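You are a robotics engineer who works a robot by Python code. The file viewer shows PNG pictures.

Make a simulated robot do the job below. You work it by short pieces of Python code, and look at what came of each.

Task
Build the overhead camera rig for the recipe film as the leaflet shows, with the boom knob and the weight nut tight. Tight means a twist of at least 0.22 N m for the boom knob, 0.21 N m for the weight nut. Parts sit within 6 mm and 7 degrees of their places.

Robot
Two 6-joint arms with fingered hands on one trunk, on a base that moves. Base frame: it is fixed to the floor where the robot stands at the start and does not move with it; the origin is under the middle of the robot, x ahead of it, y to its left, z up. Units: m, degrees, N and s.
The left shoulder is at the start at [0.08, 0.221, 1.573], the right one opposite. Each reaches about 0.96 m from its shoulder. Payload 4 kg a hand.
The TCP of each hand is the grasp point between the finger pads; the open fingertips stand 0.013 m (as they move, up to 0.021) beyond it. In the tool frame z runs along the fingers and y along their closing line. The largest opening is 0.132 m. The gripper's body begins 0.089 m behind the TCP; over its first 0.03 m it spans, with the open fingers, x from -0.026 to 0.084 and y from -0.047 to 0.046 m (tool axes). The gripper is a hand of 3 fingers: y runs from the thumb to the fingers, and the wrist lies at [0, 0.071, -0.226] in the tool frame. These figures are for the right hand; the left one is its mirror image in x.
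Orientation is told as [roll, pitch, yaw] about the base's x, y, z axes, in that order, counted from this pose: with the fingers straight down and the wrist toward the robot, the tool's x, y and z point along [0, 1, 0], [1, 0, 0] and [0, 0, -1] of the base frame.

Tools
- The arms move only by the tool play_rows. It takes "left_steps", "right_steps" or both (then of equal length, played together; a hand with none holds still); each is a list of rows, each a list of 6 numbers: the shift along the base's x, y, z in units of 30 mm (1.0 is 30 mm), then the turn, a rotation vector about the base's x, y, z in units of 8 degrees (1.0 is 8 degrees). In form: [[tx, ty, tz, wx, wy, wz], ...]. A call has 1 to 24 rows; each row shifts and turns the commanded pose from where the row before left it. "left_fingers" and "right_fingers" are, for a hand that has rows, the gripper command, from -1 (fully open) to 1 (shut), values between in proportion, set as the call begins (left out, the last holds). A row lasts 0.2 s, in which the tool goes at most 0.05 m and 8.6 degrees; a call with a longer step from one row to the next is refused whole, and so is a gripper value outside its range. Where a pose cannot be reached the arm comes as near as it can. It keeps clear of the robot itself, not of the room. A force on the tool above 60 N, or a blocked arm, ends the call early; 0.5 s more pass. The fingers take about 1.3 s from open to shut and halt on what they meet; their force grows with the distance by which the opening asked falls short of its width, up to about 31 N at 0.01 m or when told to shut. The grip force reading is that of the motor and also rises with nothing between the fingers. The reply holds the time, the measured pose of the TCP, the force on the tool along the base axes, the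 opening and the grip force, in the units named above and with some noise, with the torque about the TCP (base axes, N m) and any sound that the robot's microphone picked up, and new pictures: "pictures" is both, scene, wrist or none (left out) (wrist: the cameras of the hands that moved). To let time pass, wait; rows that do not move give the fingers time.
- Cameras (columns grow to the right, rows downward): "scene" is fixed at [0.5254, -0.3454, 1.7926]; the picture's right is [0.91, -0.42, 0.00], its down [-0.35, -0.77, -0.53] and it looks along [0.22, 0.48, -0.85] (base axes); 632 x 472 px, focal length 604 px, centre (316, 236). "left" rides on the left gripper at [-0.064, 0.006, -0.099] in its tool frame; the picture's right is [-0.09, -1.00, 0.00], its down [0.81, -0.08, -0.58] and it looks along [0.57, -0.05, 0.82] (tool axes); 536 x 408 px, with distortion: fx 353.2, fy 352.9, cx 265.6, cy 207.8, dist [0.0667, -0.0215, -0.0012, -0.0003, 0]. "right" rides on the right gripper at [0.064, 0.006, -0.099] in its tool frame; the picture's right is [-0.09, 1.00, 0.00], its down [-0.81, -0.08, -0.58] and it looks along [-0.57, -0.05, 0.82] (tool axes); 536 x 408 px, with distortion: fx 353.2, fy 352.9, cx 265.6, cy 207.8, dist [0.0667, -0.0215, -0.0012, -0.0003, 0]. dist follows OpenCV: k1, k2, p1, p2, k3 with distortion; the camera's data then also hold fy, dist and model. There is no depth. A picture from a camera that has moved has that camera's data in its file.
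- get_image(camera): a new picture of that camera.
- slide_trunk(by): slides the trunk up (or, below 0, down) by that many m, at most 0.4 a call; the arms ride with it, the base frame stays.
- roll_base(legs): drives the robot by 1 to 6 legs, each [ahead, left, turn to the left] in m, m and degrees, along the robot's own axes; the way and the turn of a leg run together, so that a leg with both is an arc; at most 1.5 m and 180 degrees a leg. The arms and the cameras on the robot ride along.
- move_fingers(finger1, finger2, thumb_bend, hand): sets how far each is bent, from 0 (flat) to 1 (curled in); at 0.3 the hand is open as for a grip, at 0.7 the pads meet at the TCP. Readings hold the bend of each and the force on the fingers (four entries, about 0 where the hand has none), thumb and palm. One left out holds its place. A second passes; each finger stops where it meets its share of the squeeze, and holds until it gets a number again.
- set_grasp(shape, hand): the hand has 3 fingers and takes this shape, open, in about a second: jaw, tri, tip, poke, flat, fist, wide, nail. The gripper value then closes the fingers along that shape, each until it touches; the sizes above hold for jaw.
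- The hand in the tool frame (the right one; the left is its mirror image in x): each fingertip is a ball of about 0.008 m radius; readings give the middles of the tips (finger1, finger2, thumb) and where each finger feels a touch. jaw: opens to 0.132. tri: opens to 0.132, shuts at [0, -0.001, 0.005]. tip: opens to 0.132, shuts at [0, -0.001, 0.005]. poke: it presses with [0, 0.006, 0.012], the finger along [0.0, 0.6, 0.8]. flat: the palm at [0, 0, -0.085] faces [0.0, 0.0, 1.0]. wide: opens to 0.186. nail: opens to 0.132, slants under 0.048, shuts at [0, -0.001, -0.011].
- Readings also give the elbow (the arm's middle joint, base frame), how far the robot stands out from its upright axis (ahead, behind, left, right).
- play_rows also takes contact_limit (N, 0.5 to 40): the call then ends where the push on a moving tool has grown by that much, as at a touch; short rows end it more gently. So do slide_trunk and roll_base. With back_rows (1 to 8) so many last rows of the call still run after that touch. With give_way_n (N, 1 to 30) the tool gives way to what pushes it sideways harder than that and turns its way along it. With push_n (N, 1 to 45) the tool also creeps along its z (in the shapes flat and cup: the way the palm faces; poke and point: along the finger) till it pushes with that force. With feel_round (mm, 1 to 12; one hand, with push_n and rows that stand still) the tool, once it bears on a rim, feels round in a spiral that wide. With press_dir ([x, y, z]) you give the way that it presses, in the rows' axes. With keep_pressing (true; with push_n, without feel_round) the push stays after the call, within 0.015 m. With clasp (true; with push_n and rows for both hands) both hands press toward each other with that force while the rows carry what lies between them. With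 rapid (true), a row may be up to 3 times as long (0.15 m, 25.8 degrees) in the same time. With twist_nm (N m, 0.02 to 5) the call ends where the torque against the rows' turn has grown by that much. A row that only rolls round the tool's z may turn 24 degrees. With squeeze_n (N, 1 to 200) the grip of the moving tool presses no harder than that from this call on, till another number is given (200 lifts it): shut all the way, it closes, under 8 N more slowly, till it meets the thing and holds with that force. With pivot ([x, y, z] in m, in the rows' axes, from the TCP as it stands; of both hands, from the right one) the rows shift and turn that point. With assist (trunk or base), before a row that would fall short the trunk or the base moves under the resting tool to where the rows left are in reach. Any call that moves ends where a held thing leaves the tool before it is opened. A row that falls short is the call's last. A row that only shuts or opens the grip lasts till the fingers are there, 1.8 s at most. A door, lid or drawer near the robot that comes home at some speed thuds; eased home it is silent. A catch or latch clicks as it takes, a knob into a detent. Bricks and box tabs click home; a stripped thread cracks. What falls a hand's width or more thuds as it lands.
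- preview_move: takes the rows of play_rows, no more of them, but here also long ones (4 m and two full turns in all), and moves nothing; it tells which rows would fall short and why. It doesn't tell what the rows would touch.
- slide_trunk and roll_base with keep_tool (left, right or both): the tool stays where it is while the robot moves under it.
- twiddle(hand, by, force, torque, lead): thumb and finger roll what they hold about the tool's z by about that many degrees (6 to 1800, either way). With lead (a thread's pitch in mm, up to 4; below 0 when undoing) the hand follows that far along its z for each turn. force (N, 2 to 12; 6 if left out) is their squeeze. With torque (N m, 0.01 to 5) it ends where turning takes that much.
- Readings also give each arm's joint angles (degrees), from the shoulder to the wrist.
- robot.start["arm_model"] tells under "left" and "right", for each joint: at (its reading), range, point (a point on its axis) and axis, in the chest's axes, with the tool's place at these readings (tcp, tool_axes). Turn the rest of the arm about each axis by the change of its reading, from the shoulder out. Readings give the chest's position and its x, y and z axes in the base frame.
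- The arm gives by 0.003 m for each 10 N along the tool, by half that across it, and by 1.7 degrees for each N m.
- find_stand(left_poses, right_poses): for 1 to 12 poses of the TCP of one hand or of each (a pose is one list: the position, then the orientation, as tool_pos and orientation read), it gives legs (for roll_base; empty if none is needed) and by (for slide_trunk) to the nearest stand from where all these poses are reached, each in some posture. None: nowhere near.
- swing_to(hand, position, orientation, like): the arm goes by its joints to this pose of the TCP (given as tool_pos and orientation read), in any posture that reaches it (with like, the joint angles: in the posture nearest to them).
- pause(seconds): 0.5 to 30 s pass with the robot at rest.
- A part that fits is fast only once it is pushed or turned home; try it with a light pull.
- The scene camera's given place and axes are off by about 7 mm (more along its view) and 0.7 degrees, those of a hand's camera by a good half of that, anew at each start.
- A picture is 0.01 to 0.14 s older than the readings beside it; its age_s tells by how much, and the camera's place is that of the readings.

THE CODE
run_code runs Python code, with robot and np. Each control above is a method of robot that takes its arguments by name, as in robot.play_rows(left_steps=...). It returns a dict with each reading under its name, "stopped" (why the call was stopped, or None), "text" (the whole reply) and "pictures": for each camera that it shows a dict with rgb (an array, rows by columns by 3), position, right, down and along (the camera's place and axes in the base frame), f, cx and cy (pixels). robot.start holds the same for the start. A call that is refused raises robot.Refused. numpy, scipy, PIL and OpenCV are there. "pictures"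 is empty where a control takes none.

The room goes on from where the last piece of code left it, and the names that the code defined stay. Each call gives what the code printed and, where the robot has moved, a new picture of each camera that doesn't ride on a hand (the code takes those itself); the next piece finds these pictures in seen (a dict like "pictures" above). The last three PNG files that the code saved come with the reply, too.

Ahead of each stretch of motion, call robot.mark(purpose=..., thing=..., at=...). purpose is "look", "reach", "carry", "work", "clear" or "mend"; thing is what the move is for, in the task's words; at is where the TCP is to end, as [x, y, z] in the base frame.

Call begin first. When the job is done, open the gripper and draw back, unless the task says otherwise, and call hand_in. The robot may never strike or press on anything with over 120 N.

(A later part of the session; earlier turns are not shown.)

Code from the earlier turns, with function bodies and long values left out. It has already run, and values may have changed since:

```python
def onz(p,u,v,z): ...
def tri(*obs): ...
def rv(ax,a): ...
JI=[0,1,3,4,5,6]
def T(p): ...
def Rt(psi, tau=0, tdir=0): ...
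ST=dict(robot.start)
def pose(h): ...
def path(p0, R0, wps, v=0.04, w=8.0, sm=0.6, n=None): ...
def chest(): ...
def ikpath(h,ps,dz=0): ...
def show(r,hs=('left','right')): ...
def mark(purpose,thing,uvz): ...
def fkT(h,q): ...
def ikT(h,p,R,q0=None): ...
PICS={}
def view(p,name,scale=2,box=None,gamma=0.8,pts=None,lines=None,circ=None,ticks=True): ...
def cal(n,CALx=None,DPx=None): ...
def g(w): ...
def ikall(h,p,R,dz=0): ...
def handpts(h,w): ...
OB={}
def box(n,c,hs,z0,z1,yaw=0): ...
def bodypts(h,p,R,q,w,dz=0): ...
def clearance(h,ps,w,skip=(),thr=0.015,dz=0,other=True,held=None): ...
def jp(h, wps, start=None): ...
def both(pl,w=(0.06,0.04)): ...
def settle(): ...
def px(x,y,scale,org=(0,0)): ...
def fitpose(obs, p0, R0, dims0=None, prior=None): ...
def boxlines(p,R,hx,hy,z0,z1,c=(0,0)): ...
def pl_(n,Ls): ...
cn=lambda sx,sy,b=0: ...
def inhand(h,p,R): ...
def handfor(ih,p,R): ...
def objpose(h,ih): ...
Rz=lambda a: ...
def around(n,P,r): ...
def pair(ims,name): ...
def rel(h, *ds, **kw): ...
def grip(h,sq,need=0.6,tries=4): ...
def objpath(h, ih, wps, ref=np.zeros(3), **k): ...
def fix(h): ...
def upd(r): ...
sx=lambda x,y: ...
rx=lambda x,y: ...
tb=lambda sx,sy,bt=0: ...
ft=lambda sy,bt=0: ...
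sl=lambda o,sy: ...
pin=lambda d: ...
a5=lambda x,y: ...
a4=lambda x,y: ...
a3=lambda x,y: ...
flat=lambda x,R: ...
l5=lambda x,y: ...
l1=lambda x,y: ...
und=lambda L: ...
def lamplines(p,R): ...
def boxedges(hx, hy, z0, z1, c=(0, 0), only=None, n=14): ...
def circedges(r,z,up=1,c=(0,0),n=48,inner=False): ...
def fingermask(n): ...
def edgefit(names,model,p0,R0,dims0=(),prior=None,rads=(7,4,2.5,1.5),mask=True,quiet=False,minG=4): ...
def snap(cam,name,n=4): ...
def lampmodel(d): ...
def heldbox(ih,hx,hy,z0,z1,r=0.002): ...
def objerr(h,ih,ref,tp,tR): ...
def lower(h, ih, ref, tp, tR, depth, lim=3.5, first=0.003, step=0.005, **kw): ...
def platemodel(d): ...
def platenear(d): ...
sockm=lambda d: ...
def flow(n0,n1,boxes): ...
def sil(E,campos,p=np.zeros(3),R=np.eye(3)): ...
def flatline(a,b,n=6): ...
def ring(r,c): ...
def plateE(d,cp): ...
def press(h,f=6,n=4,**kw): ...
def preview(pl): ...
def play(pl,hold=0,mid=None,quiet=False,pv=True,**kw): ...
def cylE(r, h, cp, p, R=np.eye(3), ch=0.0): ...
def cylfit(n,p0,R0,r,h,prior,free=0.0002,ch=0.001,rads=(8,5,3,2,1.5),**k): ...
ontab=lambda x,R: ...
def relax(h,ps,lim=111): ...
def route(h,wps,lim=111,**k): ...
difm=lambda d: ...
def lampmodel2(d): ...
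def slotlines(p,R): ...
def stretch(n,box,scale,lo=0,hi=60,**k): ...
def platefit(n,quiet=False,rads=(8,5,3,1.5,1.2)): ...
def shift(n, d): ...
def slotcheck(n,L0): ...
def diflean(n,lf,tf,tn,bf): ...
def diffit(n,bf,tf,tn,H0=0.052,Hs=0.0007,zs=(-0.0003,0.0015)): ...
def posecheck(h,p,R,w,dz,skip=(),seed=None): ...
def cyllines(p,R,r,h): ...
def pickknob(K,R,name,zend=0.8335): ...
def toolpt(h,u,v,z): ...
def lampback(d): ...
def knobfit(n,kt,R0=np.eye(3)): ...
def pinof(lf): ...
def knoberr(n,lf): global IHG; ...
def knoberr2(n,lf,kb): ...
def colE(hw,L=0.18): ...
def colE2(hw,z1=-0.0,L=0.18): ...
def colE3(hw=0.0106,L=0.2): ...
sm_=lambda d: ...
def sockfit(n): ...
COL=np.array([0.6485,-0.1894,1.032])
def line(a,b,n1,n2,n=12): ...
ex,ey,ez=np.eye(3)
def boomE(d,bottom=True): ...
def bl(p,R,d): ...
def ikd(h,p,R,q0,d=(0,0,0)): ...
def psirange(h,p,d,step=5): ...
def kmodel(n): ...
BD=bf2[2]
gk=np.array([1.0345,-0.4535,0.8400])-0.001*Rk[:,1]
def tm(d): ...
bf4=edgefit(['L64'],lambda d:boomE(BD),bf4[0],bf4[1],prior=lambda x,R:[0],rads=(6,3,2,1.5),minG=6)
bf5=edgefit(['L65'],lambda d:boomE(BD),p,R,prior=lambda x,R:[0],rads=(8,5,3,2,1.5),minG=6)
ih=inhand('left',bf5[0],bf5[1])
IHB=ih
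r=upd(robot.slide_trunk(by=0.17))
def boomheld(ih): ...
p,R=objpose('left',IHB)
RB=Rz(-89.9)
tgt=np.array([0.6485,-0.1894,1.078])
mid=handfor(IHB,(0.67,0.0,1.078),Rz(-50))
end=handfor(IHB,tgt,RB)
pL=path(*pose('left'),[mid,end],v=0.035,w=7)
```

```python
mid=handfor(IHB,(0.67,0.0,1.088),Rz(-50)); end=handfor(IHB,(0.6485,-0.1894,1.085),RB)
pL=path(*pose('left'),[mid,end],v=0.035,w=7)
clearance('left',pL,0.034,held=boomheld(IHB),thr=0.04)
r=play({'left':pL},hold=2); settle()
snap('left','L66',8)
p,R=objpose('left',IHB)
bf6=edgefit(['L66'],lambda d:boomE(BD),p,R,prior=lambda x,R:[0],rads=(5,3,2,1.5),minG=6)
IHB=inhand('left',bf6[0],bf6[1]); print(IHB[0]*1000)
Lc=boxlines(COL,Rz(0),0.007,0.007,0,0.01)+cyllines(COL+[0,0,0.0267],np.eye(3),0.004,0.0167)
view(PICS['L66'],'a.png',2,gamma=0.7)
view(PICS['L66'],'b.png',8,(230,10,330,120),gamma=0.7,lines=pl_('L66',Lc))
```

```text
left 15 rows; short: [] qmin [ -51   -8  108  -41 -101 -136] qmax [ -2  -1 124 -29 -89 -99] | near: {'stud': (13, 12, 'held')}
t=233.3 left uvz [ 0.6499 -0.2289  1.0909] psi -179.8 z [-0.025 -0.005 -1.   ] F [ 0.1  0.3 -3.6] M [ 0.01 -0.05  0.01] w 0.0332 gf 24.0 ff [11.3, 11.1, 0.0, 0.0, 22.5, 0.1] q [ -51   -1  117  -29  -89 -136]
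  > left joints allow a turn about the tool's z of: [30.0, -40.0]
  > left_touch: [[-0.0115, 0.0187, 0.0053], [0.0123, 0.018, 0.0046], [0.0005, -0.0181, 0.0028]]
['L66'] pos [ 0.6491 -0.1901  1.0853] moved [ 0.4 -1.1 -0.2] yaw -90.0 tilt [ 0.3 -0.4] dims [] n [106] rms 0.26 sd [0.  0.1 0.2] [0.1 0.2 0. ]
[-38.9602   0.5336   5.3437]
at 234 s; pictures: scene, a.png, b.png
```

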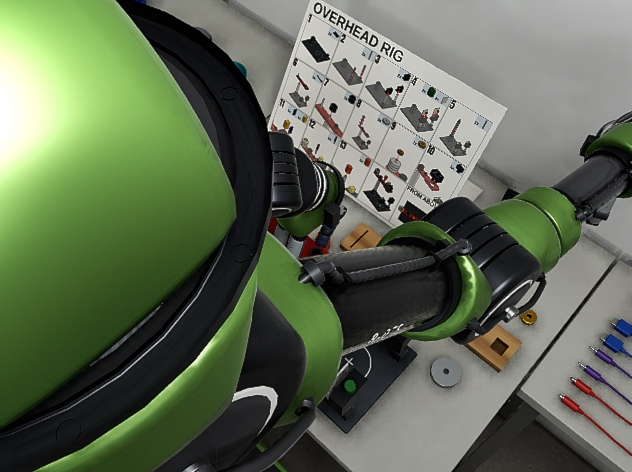

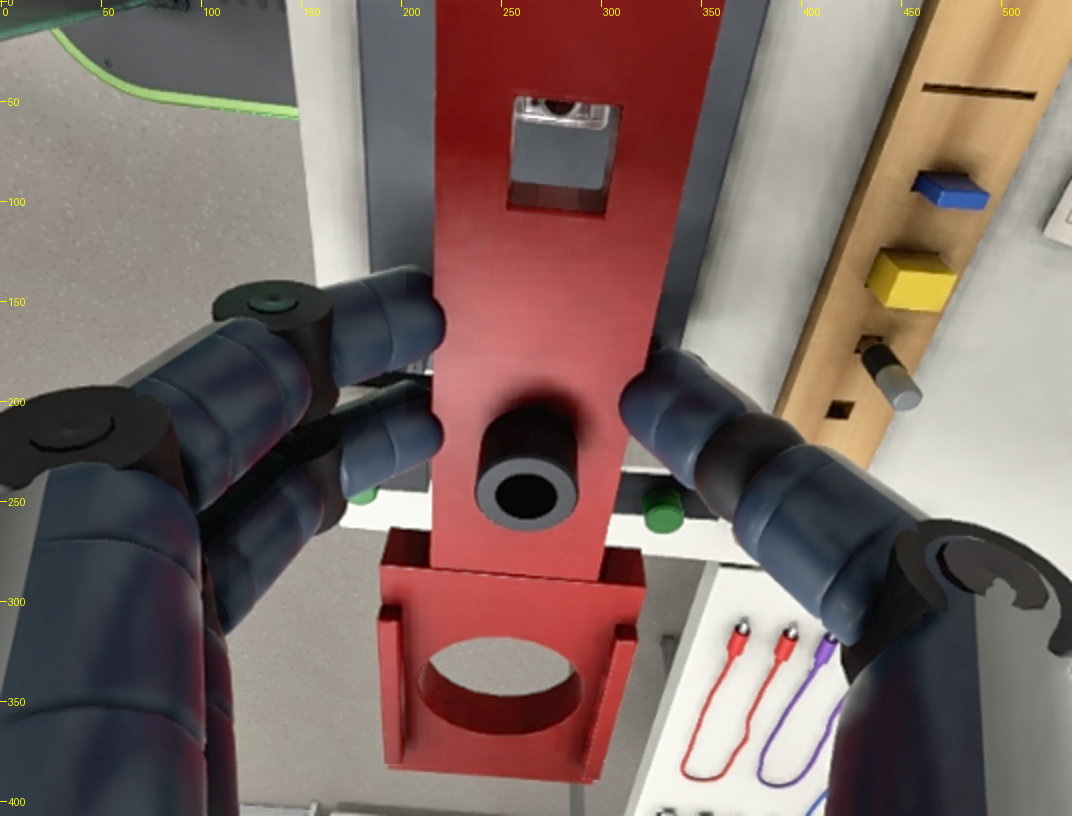

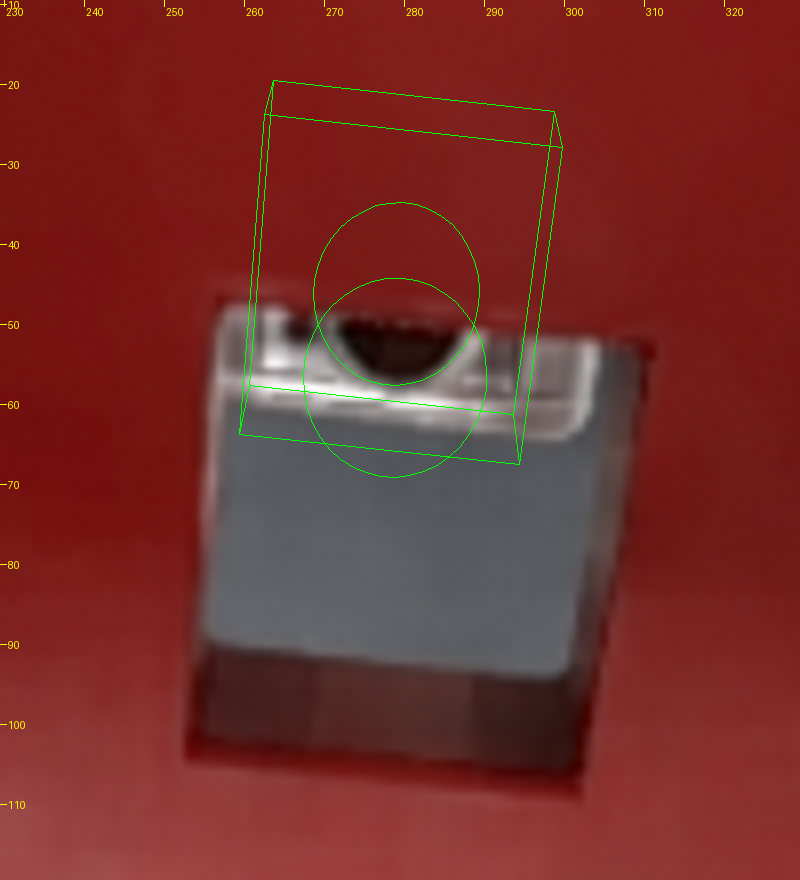

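```python
o=(230,10)
c=cal('L66')
print('shoulder corner',onz(c,*px(588,438,8,o),1.032)-[0.0106,-0.0106,0]-COL)
print('shoulder far edge',onz(c,*px(400,424,8,o),1.032)-[0.0,-0.0106,0]-COL)
print('shoulder right edge',onz(c,*px(596,370,8,o),1.032)-[0.0106,0,0]-COL)
print('stud top low',onz(c,*px(396,380,8,o),1.0587)-[0,-0.0031,0]-COL)
print('tenon right',onz(c,*px(526,370,8,o),1.042)-[0.007,0,0]-COL,'left',onz(c,*px(247,345,8,o),1.042)+[0.007,0,0]-COL)
d=platefit('L66')
pair([stretch('L66',(245,40,320,75),14,40,255),],'b.png')
```

```text
shoulder corner [0.0005 0.0028 0.    ]
shoulder far edge [0.0011 0.0025 0.    ]
shoulder right edge [ 0.0004 -0.0045  0.    ]
stud top low [0.     0.0031 0.0267]
tenon right [-0.0003 -0.0027  0.01  ] left [ 0.     -0.0029  0.01  ]
['L66'] pos [ 0.6492 -0.2677  0.8314] moved [ 0.5 -3.2 -0.6] yaw 0.0 tilt [-0.  0.] dims [] n [121] rms 0.23 sd [0.1 0.2 0.3] [0. 0. 0.]
at 234 s; pictures: b.png
```

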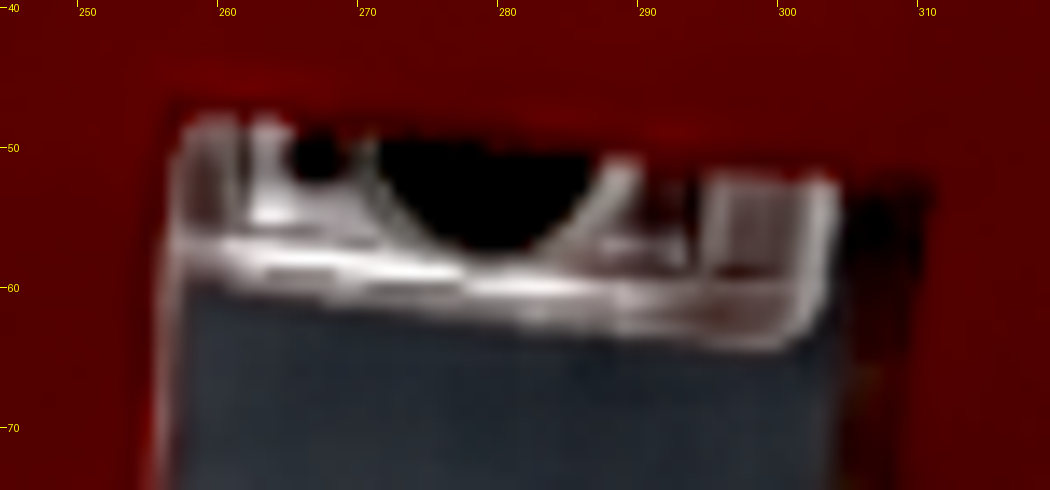

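```python
pl=objpath('left',IHB,[((0.6486,-0.1868,1.077),RB),((0.6486,-0.1868,1.057),RB)],v=0.005)
r=play(pl,hold=1,contact_limit=3); settle()
snap('left','L67',8)
p,R=objpose('left',IHB)
bf7=edgefit(['L67'],lambda d:boomE(BD),p,R,prior=lambda x,R:[0],rads=(5,3,2,1.5),minG=6)
IHB=inhand('left',bf7[0],bf7[1]); print(IHB[0]*1000)
C1=np.array([0.6486,-0.1868,1.032])
Lc=boxlines(C1,Rz(0),0.007,0.007,0.01,0.01)+cyllines(C1+[0,0,0.0267],np.eye(3),0.004,0.0167)
pair([view(PICS['L67'],None,8,(240,35,320,120),gamma=0.7),view(PICS['L67'],None,8,(240,35,320,120),gamma=0.7,lines=pl_('L67',Lc+boxlines(bf7[0],bf7[1],BD[6],BD[6],-0.0113,0)))],'b.png')
```

```text
t=235.8 left uvz [ 0.6496 -0.2276  1.0618] psi -179.7 z [-0.021 -0.01  -1.   ] F [ 0.   0.  -3.4] M [ 0.01 -0.03 -0.01] w 0.0327 gf 24.3 ff [10.3, 10.2, 0.1, 0.1, 20.7, 0.0] q [ -51   -3  114  -29  -84 -133]
  > left joints allow a turn about the tool's z of: [30.0, -50.0]
  > left_touch: [[-0.0121, 0.0179, 0.0044], [0.0115, 0.0175, 0.0054], [0.0003, -0.0179, 0.004]]
['L67'] pos [ 0.6496 -0.1877  1.0562] moved [0.8 0.9 0.3] yaw -90.0 tilt [ 1.7 -0.1] dims [] n [106] rms 0.27 sd [0.  0.1 0.2] [0.1 0.2 0. ]
[-39.8525  -0.2742   5.0488]
at 236 s; pictures: scene, b.png
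```

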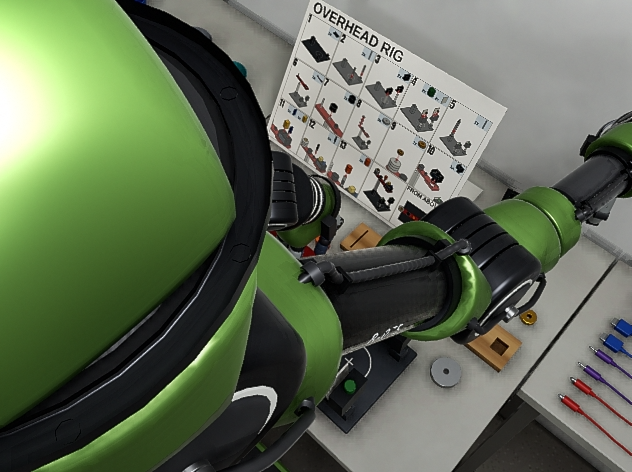

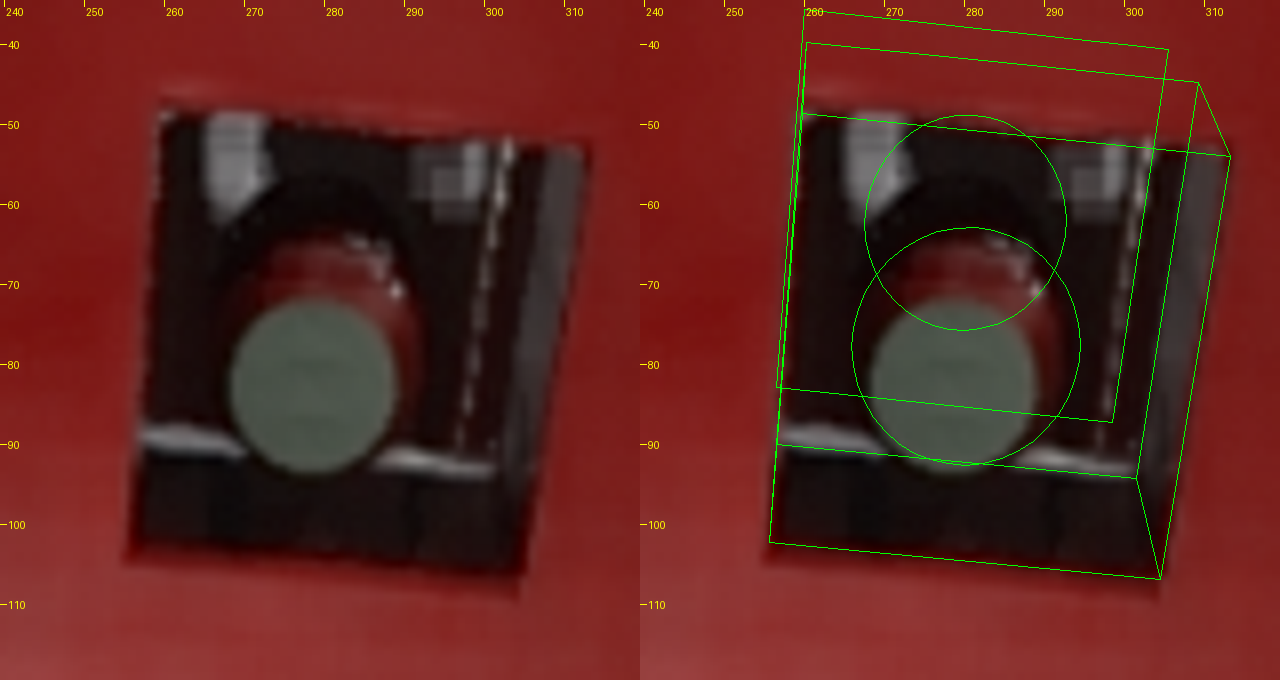

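```python
c=cal('L67'); o=(240,35)
st=onz(c,*px(313,385,8,o),1.0587); print('stud',st, 'r',np.linalg.norm(onz(c,*px(397,392,8,o),1.0587)-st))
tfar=onz(c,*px(310,452,8,o),1.042)+[0,0.0066,0]; trt=onz(c,*px(484,280,8,o),1.042)-[0.0067,0,0]; print(tfar,trt)
hb=np.array([0,0,-0.011]); print('hole bottom',bf7[0]+bf7[1]@hb)
C2=np.array([(st[0]+trt[0])/2,(st[1]+tfar[1])/2,1.042]); print(C2)
pl=objpath('left',IHB,[(C2+[0,0,0.0025],RB)],hb,v=0.005)
r=play(pl,hold=1,quiet=True)
r=rel('left',*[(0,0,-0.0015)]*11,contact_limit=3.5)
print(objpose('left',IHB)[0])
snap('left','L68',8)
p,R=objpose('left',IHB)
bf8=edgefit(['L68'],lambda d:boomE(BD),p,R,prior=lambda x,R:[0],rads=(8,5,3,2,1.5),minG=6)
pair([view(PICS['L68'],None,8,(240,35,320,120),gamma=0.6),view(PICS['L68'],None,1.6,gamma=0.7)],'b.png')
```

```text
stud [ 0.6483 -0.188   1.0587] r 0.0029836583933091896
[ 0.649  -0.1891  1.042 ] [ 0.6485 -0.1882  1.042 ]
hole bottom [ 0.6493 -0.1877  1.0452]
[ 0.6484 -0.1886  1.042 ]
t=239.8 left uvz [ 0.6481 -0.2282  1.0461] psi -179.7 z [ 0.004 -0.009 -1.   ] F [-0.6  0.  -1.6] M [0.05 0.04 0.01] w 0.0327 gf 24.0 ff [10.9, 10.1, 0.1, 0.0, 21.2, 0.0] q [ -52   -4  112  -31  -82 -131]
  > left joints allow a turn about the tool's z of: [30.0, -50.0]
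  > left_touch: [[-0.0123, 0.0171, 0.0034], [0.0123, 0.0182, 0.0061], [-0.0005, -0.0187, 0.0043]]
[ 0.6482 -0.1884  1.0407]
['L68'] pos [ 0.6484 -0.1891  1.0414] moved [ 0.2 -0.6  0.7] yaw -90.0 tilt [ 0.2 -1.6] dims [] n [107] rms 0.27 sd [0.  0.1 0.2] [0.1 0.2 0. ]
at 240 s; pictures: scene, b.png
```

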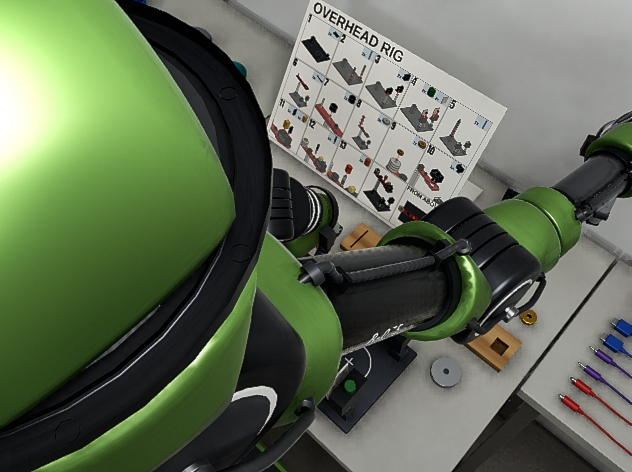

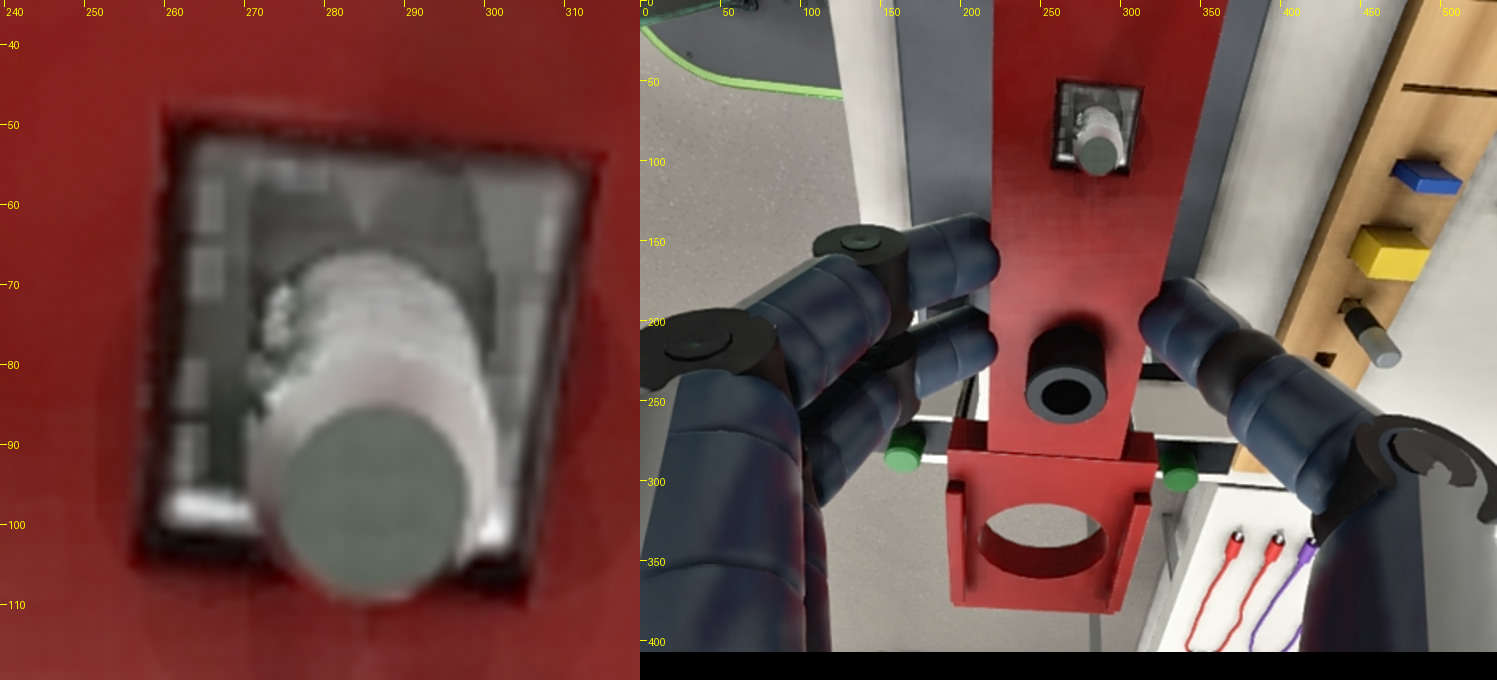

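```python
mark('clear','boom',(0.6485,-0.228,1.09))
r=upd(robot.play_rows(left_steps=[[0]*6],left_fingers=g(0.056))); show(r,['left'])
snap('left','L69',8)
bf9=edgefit(['L69'],lambda d:boomE(BD),bf8[0],bf8[1],prior=lambda x,R:[0],rads=(10,8,5,3,2,1.5),minG=6)
pair([view(PICS['L69'],None,8,(240,35,320,120),gamma=0.6),view(PICS['L69'],None,1.6,gamma=0.7,lines=pl_('L69',bl(bf9[0],bf9[1],BD)))],'b.png')
```

```text
t=241.0 left uvz [ 0.6482 -0.2278  1.0461] psi -179.8 z [ 0.005 -0.011 -1.   ] F [ 0.2 -0.2 -0.1] M [0.03 0.01 0.02] w 0.0559 gf 0.2 ff [0.1, 0.1, 0.0, 0.0, 0.1, 0.0] q [ -52   -4  112  -30  -81 -131]
  > left joints allow a turn about the tool's z of: [30.0, -50.0]
['L69'] pos [ 0.6482 -0.1895  1.0428] moved [-0.2 -0.4  1.3] yaw -90.2 tilt [-0.3 -4.6] dims [] n [117] rms 0.29 sd [0.  0.1 0.2] [0.1 0.2 0. ]
at 241 s; pictures: scene, b.png
```

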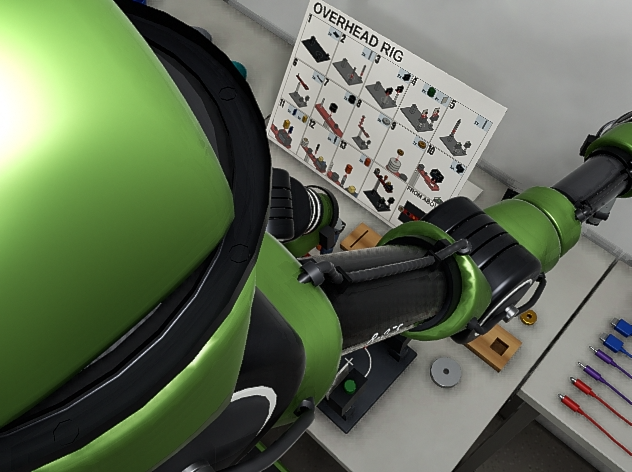

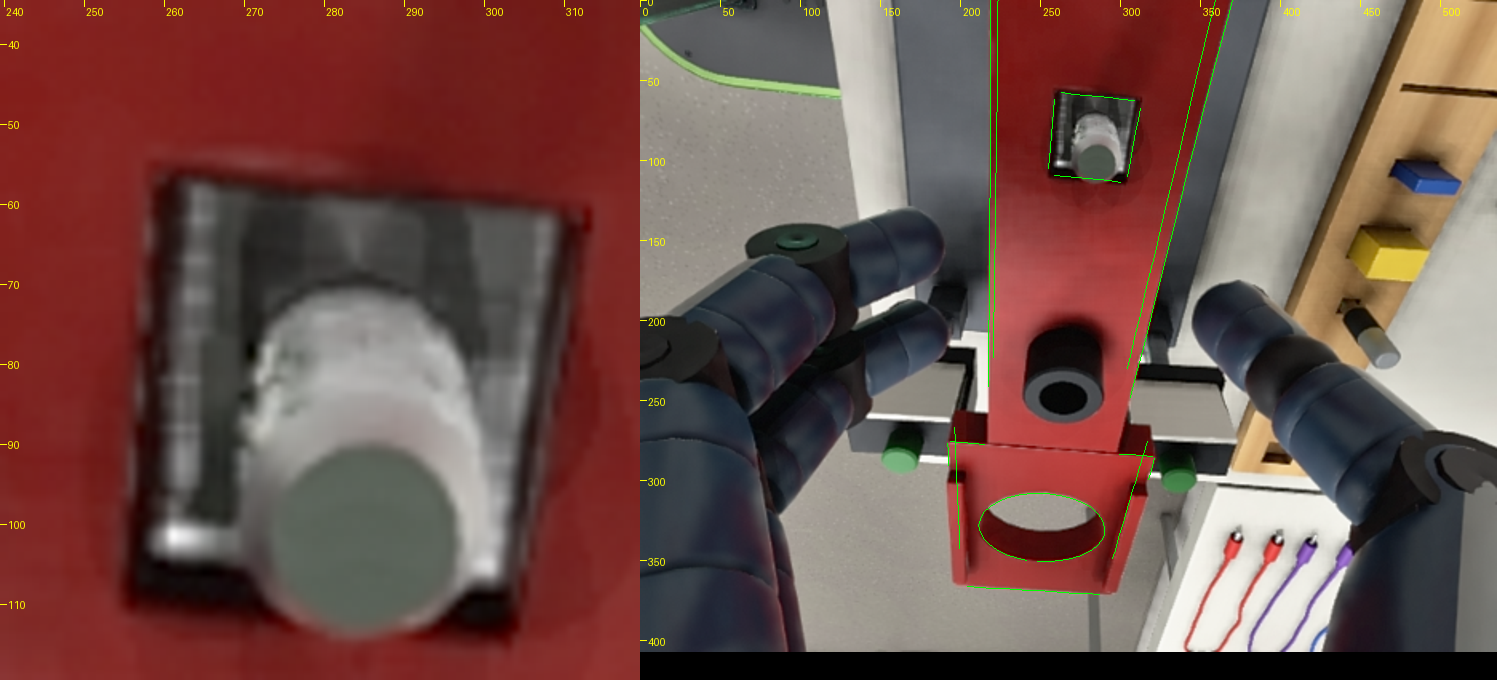

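```python
box('boom',(0.6485,-0.1894),(0.018,0.089),1.031,1.043); box('tray',(0.6485,-0.3194),(0.029,0.042),1.02,1.048)
box('bhold',(0.6485,-0.2424),(0.0085,0.0085),1.04,1.0565); box('bpin',(0.6485,-0.1225),(0.004,0.005),1.04,1.096)
for z in(1.083,1.06): print(z,psirange('right',(0.6485,-0.190,z),(0,0,0)))
for ps in(-60,-75,-90,-105,-120,-135,125,140,160,180,200):
    print(ps,posecheck('right',(0.6485,-0.190,1.06),Rt(ps),0.044,0,skip=('col','stud','boom')))
```

```text
1.083 [[130, 205], [-135, -55]]
1.06 [[125, 205], [-135, -50]]
-60 [([-24, -3, 113, 42, -109, 99], {'bhold': (0, 'finger'), 'bpin': (16, 'finger')})]
-75 [([-24, -5, 116, 40, -100, 110], {'bhold': (0, 'finger'), 'bpin': (3, 'finger')})]
-90 [([-25, -8, 118, 35, -90, 122], {'bhold': (1, 'finger'), 'bpin': (-1, 'finger')})]
-105 [([-27, -10, 120, 29, -82, 136], {'bhold': (0, 'finger'), 'bpin': (3, 'finger')})]
-120 [([-30, -12, 122, 19, -75, 151], {'bhold': (0, 'finger'), 'bpin': (16, 'finger')})]
-135 [([-33, -13, 123, 8, -71, 169], {'bhold': (5, 'finger')})]
125 [([-47, -1, 111, -43, -113, -94], {'bhold': (11, 'finger'), 'bpin': (8, 'finger')})]
140 [([-47, -4, 114, -41, -104, -105], {'bhold': (19, 'finger'), 'bpin': (22, 'finger')})]
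160 [([-46, -8, 118, -36, -91, -121], {})]
180 [([-43, -11, 121, -27, -80, -139], {})]
200 [([-39, -13, 123, -13, -72, -160], {'bhold': (19, 'finger')})]
at 241 s; pictures: none, as the robot has not moved
```

```python
p,R=pose('left')
pL=path(p,R,[(p+[0,0,0.04],R,0.025),((0.655,-0.17,1.135),Rt(180)),((0.69,0.07,1.11),Rt(180,18,-90))],v=0.045)
clearance('left',pL,0.06,thr=0.03); print(preview({'left':pL}))
q0=np.array(ST['right_joint angles'])[JI]
for tgt in [((0.70,-0.27,1.15),Rt(190)),((0.6485,-0.19,1.11),Rt(195))]:
    d=jp('right',[(np.array(tgt[0]),tgt[1],[-39,-13,123,-13,-72,-160])])
    print(np.array([x[0] for x in d]).round(3))
    q1,e=ikT('right',np.array(tgt[0]),tgt[1],[-39,-13,123,-13,-72,-160]); print(q1.round())
    dd=[fkT('right',q0+(q1-q0)*s) for s in np.linspace(0,1,41)[1:]]
    clearance('right',dd,0.03,thr=0.06,other=False)
```

```text
left 11 rows; short: [8, 9, 10] qmin [ -51  -16  113  -30  -90 -172] qmax [  20   -4  135   27  -78 -132] | near: {'col': (28, 0, 'finger'), 'stud': (28, 1, 'finger'), 'boom': (13, 0, 'finger'), 'bhold': (21, 0, 'finger'), 'bpin': (25, 5, 'finger')}
PREVIEW: left hand would fall short: row 9, 10, 11 (row 9: joint 6 at its end (1 is at the shoulder); short by 0.031 m and 2.0 degrees; another posture of the arm reaches the last pose; with assist the robot looks for a place from which the rows are in reach)
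left fingertips at the last pose, as now bent (base frame): [[0.577, 0.319, 1.1], [0.586, 0.298, 1.108], [0.648, 0.336, 1.105]]
False
[[ 1.049 -0.461  1.035]
 [ 1.07  -0.452  1.058]
 [ 1.087 -0.423  1.09 ]
 [ 1.09  -0.374  1.123]
 [ 1.074 -0.314  1.15 ]
 [ 1.036 -0.253  1.166]
 [ 0.98  -0.204  1.169]
 [ 0.914 -0.174  1.161]
 [ 0.846 -0.168  1.149]
 [ 0.784 -0.187  1.139]
 [ 0.735 -0.223  1.138]
 [ 0.7   -0.27   1.15 ]]
[ -23.   -6.  133.   -9.  -87. -169.]
right 40 rows; short: [] qmin [ -23   -6   46   -9  -87 -169] qmax [  8  40 133  26 -54 129] | near: {'leaflet': (32, 16, 'finger')}
[[ 1.046 -0.445  1.029]
 [ 1.063 -0.421  1.046]
 [ 1.076 -0.377  1.071]
 [ 1.074 -0.315  1.099]
 [ 1.05  -0.244  1.12 ]
 [ 1.004 -0.175  1.132]
 [ 0.94  -0.12   1.132]
 [ 0.866 -0.088  1.123]
 [ 0.792 -0.083  1.109]
 [ 0.728 -0.103  1.099]
 [ 0.679 -0.141  1.097]
 [ 0.648 -0.19   1.11 ]]
[ -41.  -10.  129.  -16.  -82. -157.]
right 40 rows; short: [] qmin [ -41  -10   46  -16  -82 -157] qmax [  7  40 129  25 -53 129] | near: {'leaflet': (-7, 14, 'finger'), 'col': (55, 37, 'finger'), 'stud': (28, 37, 'finger'), 'boom': (40, 35, 'finger'), 'bhold': (48, 39, 'finger'), 'bpin': (-3, 36, 'finger')}
at 241 s; pictures: scene
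```

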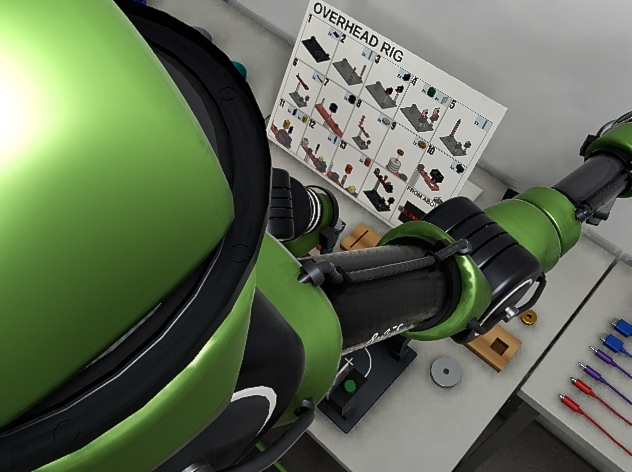

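```python
KT=np.array([0.6483,-0.1900,1.0])
tR=(np.array([0.6483,-0.1900,1.092]),Rt(196))
via=(np.array([0.68,-0.235,1.135]),Rt(185))
q1,e=ikT('right',*via,[-39,-13,123,-13,-72,-160]); print(q1.round(),e)
S=np.linspace(0,1,41)[1:]
def qs(s):
    a=1-(1-s)**2.0; w=np.array([s**1.5,a,a,s,s,s]); q=q0+(q1-q0)*w
    q[1]-=8*np.sin(np.pi*s); return q
dd=[fkT('right',qs(s)) for s in S]
pr=path(*pose('right'),dd+[(tR[0]+[0,0,0.015],tR[1]),(tR[0],tR[1],0.015)],v=0.045,w=8.3)
p,R=pose('left')
pL=path(p,R,[(p+[0,0,0.04],R,0.025),((0.655,-0.17,1.135),Rt(183)),((0.69,0.07,1.11),Rt(200,18,-90))],v=0.04)
pL=pL+[pL[-1]]*(len(pr)-len(pL))
clearance('right',pr,0.03,thr=0.06,other=False); clearance('left',pL,0.06,thr=0.03,other=False)
pl={'left':pL,'right':pr}; both(pl); print(preview(pl))
print(np.array([x[0] for x in pr[::3]]).round(3))
```

```text
[ -32.   -7.  131.  -17.  -87. -158.] 5.940409130001427e-07
right 46 rows; short: [] qmin [ -40  -11   44  -17  -86 -158] qmax [  8  41 131  26 -52 134] | near: {'col': (48, 45, 'finger'), 'stud': (22, 45, 'finger'), 'boom': (36, 45, 'finger'), 'bhold': (33, 45, 'finger'), 'bpin': (50, 45, 'finger')}
left 46 rows; short: [] qmin [ -51  -15  113  -30  -91 -167] qmax [  15   -4  135   11  -81 -132] | near: {'col': (28, 0, 'finger'), 'stud': (28, 1, 'finger'), 'boom': (12, 0, 'finger'), 'bhold': (21, 0, 'finger'), 'bpin': (26, 6, 'finger')}
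arm-arm mm 87 at 1
True
[[ 1.032 -0.457  1.024]
 [ 1.015 -0.479  1.017]
 [ 1.005 -0.485  1.023]
 [ 0.995 -0.474  1.042]
 [ 0.983 -0.448  1.068]
 [ 0.966 -0.408  1.096]
 [ 0.942 -0.359  1.12 ]
 [ 0.909 -0.309  1.138]
 [ 0.869 -0.263  1.148]
 [ 0.824 -0.227  1.149]
 [ 0.779 -0.204  1.144]
 [ 0.739 -0.197  1.137]
 [ 0.707 -0.203  1.131]
 [ 0.687 -0.218  1.129]
 [ 0.673 -0.224  1.128]
 [ 0.648 -0.19   1.092]]
at 241 s; pictures: scene
```

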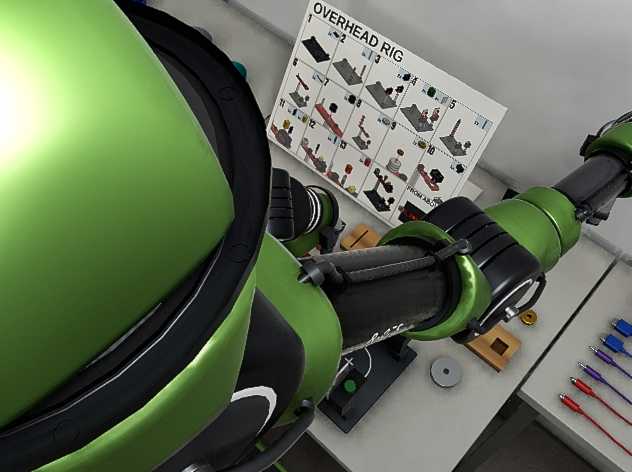

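```python
mark('carry','boom knob',(0.6483,-0.19,1.075))
def midf(): snap('scene','S70',2); snap('left','L70',2)
r=play(pl,hold=1,mid=midf,left_fingers=g(0.066)); settle()
snap('right','R71',8); snap('left','L71',8); snap('scene','S71',4)
view(PICS['R71'],'a.png',2,gamma=0.7); view(PICS['L71'],'b.png',2,gamma=0.7); view(PICS['S70'],'c.png',1.5,gamma=0.7)
```

```text
t=251.2 left uvz [0.6878 0.0687 1.1072] psi -161.0 z [-0.003 -0.309 -0.951] F [ 0.5  0.7 -0.4] M [ 0.01 -0.02 -0.01] w 0.0649 gf 0.0 ff [0.1, 0.0, 0.1, 0.0, 0.0, 0.0] q [  15  -13  131   11  -82 -167]
t=251.2 right uvz [ 0.6465 -0.1889  1.0903] psi -163.9 z [-0.001 -0.001 -1.   ] F [-0.1 -0.4 -0.5] M [ 0.   -0.02  0.03] w 0.0278 gf 18.0 ff [9.3, 7.5, 0.0, 0.1, 16.2, 0.1] q [ -41  -12  127  -16  -79 -157]
  > left joints allow a turn about the tool's z of: [0.0, -60.0]
  > right joints allow a turn about the tool's z of: [60.0, -10.0]
  > right_touch: [[0.0105, 0.0165, 0.0037], [-0.0078, 0.0146, 0.0033], [0.0015, -0.0157, 0.0029]]
at 252 s; pictures: scene, a.png, b.png, c.png
```

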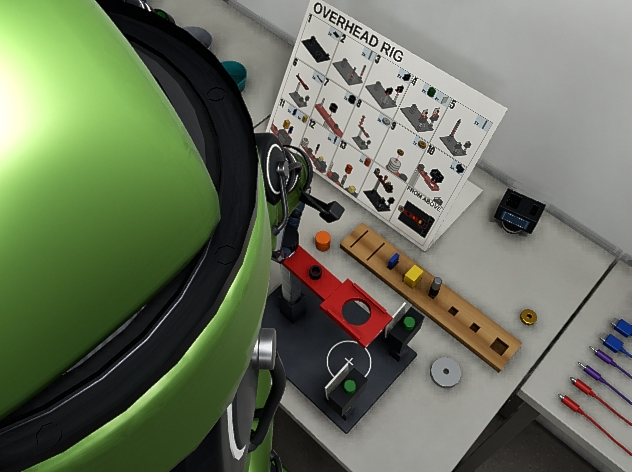

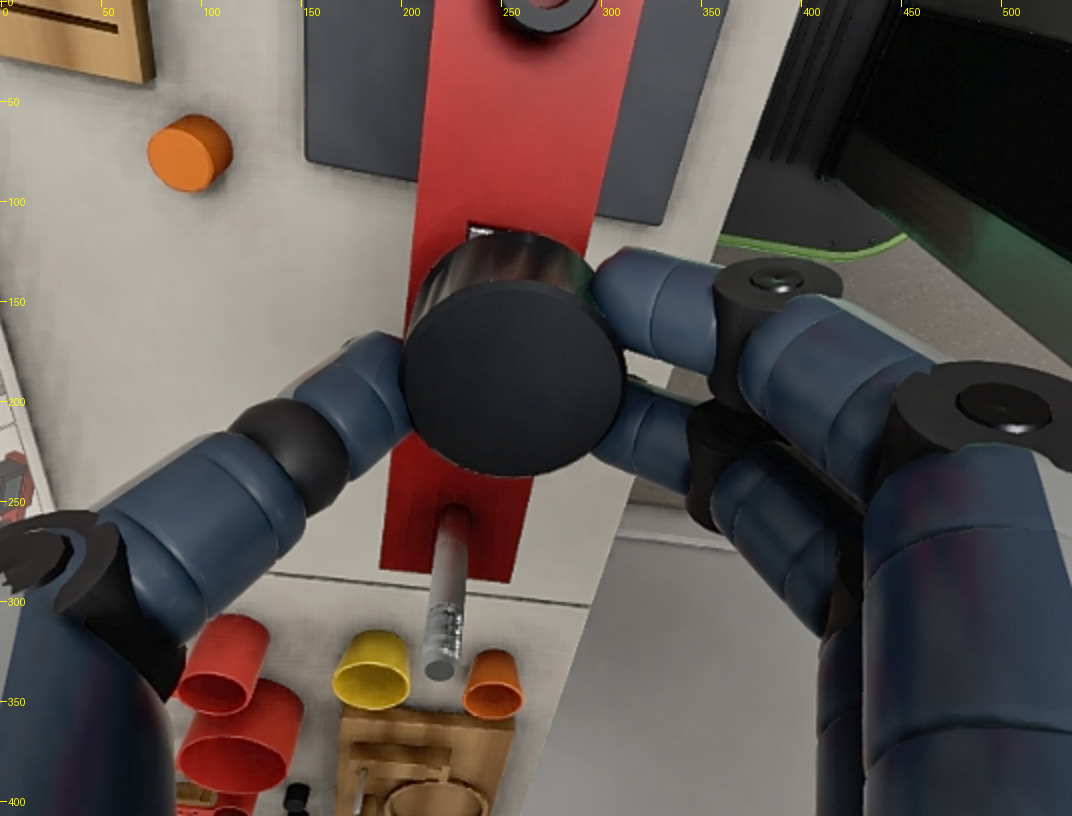

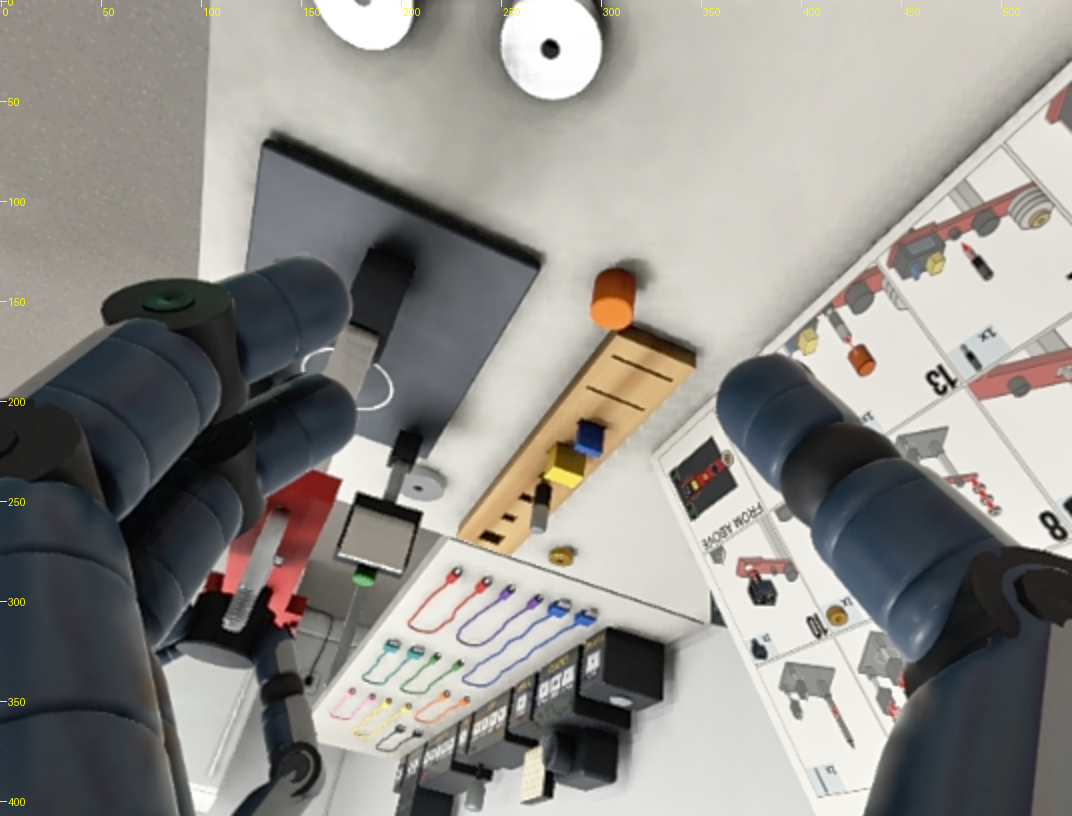

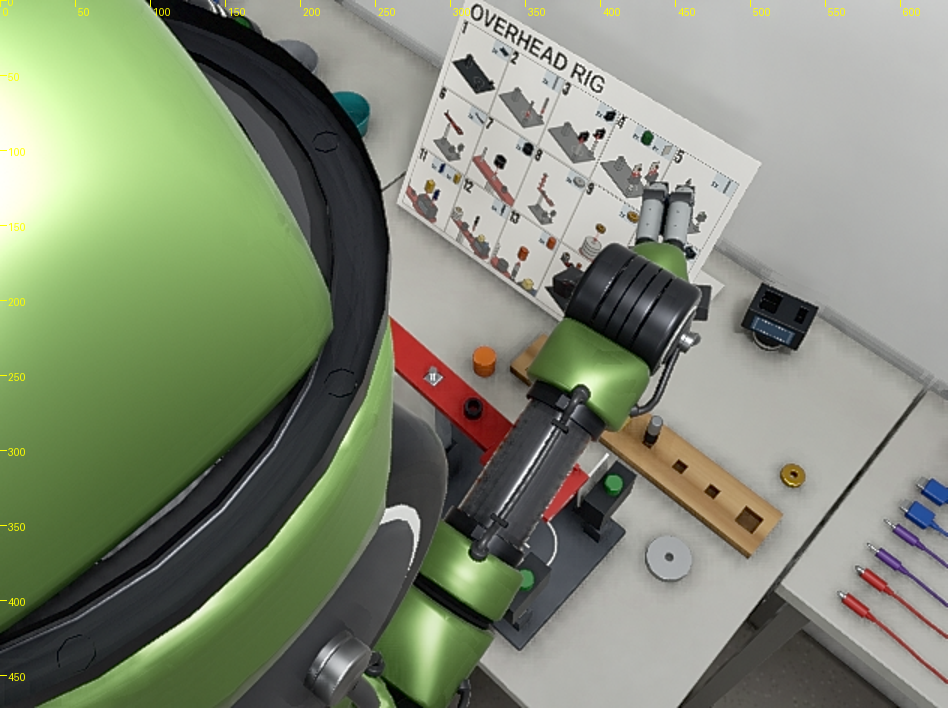

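```python
BD=np.array(BD)*0.99; BD[1]=0.011; print(BD)
def boomE2(knob=0.0):
    hw,t,x0,x1,x2,hw2,hh,xl,rl=BD; E=[]
    for s in(1,-1):
        E.append(line((x0,s*hw,0),(-0.03,s*hw,0),ez,s*ey,10)); E.append(line((0.012,s*hw,0),(x1-0.01,s*hw,0),ez,s*ey,20))
    E.append(line((x0,-hw,0),(x0,hw,0),ez,-ex))
    E+=circedges(0.0057,0.0133,c=(0.053,0),n=24,inner=True)
    return E
def knobfit(n,guess=None):
    t,S=PICS[n]['tcp']; ih0=IHK if guess is None else guess
    p0,R0=t+S@ih0[0],S@ih0[1]
    k=cylfit(n,p0,R0,0.018,0.02,lambda x,R:[x[3]/0.01,x[4]/0.01,(x[2]-p0[2])/0.001],free=0.0001,rads=(4,2.5,1.5),mask=True)
    return k
IHK=(np.array([0.0016,0.0012,-0.0035]),Rt(196).T@np.eye(3))
kf=knobfit('R71'); IHK=inhand('right',kf[0],kf[1]); print(IHK[0]*1000)
b0=(np.array([0.6482,-0.1897,1.043]),rv([1,0,0],np.radians(4.6))@Rz(-90))
print(b0[1][:,2])
bq=edgefit(['R71'],lambda d:boomE2(),b0[0],b0[1],prior=lambda x,R:[x[4]/0.01],rads=(8,5,3,2,1.5),minG=6)
Ls=[e[0]@bq[1].T+bq[0] for e in boomE2()]+boxlines(bq[0],bq[1],BD[6],BD[6],0,0)+cyllines(kf[0],kf[1],0.018,0.02)
view(PICS['R71'],'a.png',3,(150,0,380,345),gamma=0.6,lines=pl_('R71',Ls))
print('knob bottom',kf[0]+kf[1]@[0,0,-0.02],'stud top',bq[0]+[0,0,0.016])
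d=platefit('R71')
```

```text
[ 0.0181  0.011  -0.0884  0.0882  0.172   0.029   0.0073  0.1301  0.0204]
['R71'] pos [ 0.6453 -0.1906  1.0943] moved [-0.4  0.1  0.5] yaw 0.1 tilt [ 0.3 -0. ] dims [0.018 0.02 ] n [33] rms 0.31 sd [0.2 0.3 0.5] [0.6 0.5 0.1]
[ 1.3613  1.5678 -4.0114]
[ 0.     -0.0802  0.9968]
['R71'] pos [ 0.6489 -0.1876  1.0447] moved [0.7 2.1 1.7] yaw -89.9 tilt [-0.1 -4.1] dims [] n [47] rms 0.13 sd [0.  0.8 0.3] [0.5 0.5 0.1]
knob bottom [ 0.6452 -0.1906  1.0743] stud top [ 0.6489 -0.1876  1.0607]
['R71'] pos [ 0.6502 -0.2641  0.8327] moved [1.5 0.4 0.7] yaw 0.1 tilt [ 0. -0.] dims [] n [56] rms 0.10 sd [0.1 0.2 0.4] [0.  0.  0.1]
at 252 s; pictures: a.png
```

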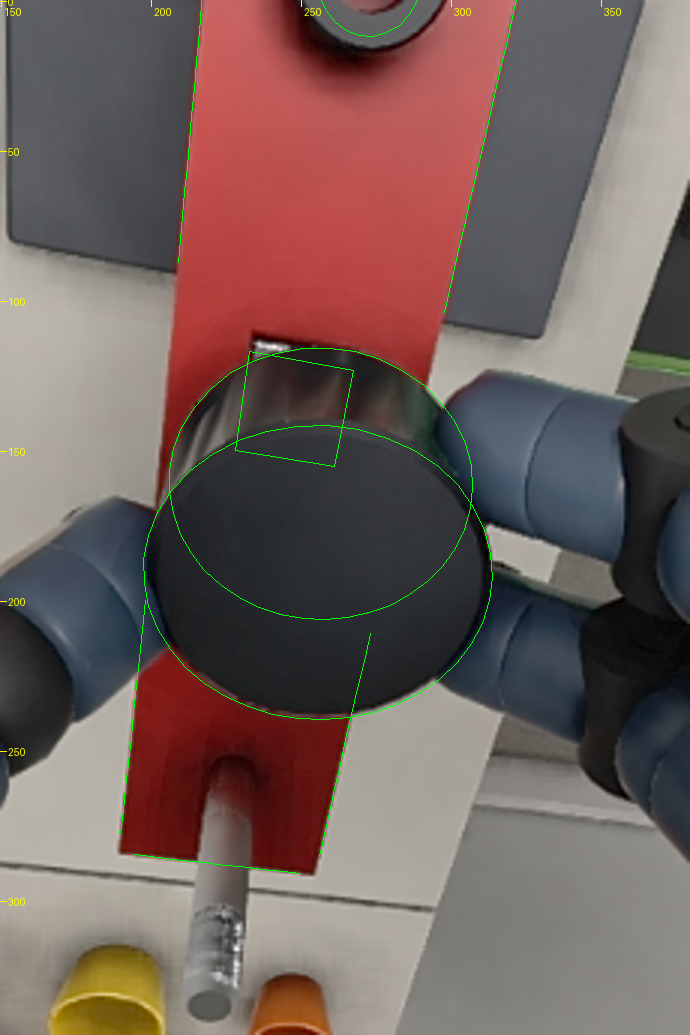

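```python
def boomE3(d):
    hw,t,x0,x1,x2,hw2,hh,xl,rl=BD; x0=d[0]; E=[]
    for s in(1,-1):
        E.append(line((-0.085,s*hw,0),(-0.055,s*hw,0),ez,s*ey,10)); E.append(line((0.012,s*hw,0),(x1-0.01,s*hw,0),ez,s*ey,20))
    E.append(line((x0,-hw,0),(x0,hw,0),ez,-ex))
    E.append(line((hh,hh,0),(hh,0.1*hh,0),ez,ez,8))
    E+=[(e[0],e[1],e[2],e[2]) for e in circedges(0.0057,0.0133,c=(0.053,0),n=24,inner=True)]
    return E
bq=edgefit(['R71'],boomE3,np.array([0.6489,-0.1902,1.0445]),b0[1],[-0.091],prior=lambda x,R:[x[4]/0.01,x[3]/0.005],rads=(4,3,2,1.5),minG=6,mask=False)
Ls=[e[0]@bq[1].T+bq[0] for e in boomE3(bq[2])]+boxlines(bq[0],bq[1],BD[6],BD[6],0,0)+cyllines(bq[0]+bq[1]@[0.053,0,0.0133],bq[1],0.0091,0.0133)
view(PICS['R71'],'a.png',3,(150,0,380,345),gamma=0.6,lines=pl_('R71',Ls))
pt,e=tri((cal('R71'),*px(208,1004,3,(150,0))),(cal('L71'),*px(233,626,2))); print('pin top',pt,e,bq[1].T@(pt-bq[0]))
```

```text
['R71'] pos [ 0.6489 -0.1895  1.0448] moved [-0.   0.7  0.3] yaw -90.0 tilt [-0.  -4.5] dims [-0.0895] n [62] rms 0.16 sd [0.  0.1 0.3] [0.2 0.5 0.1]
pin top [ 0.6486 -0.1234  1.0974] [0.3, 0.3] [-0.07   -0.0002  0.0473]
at 252 s; pictures: a.png
```

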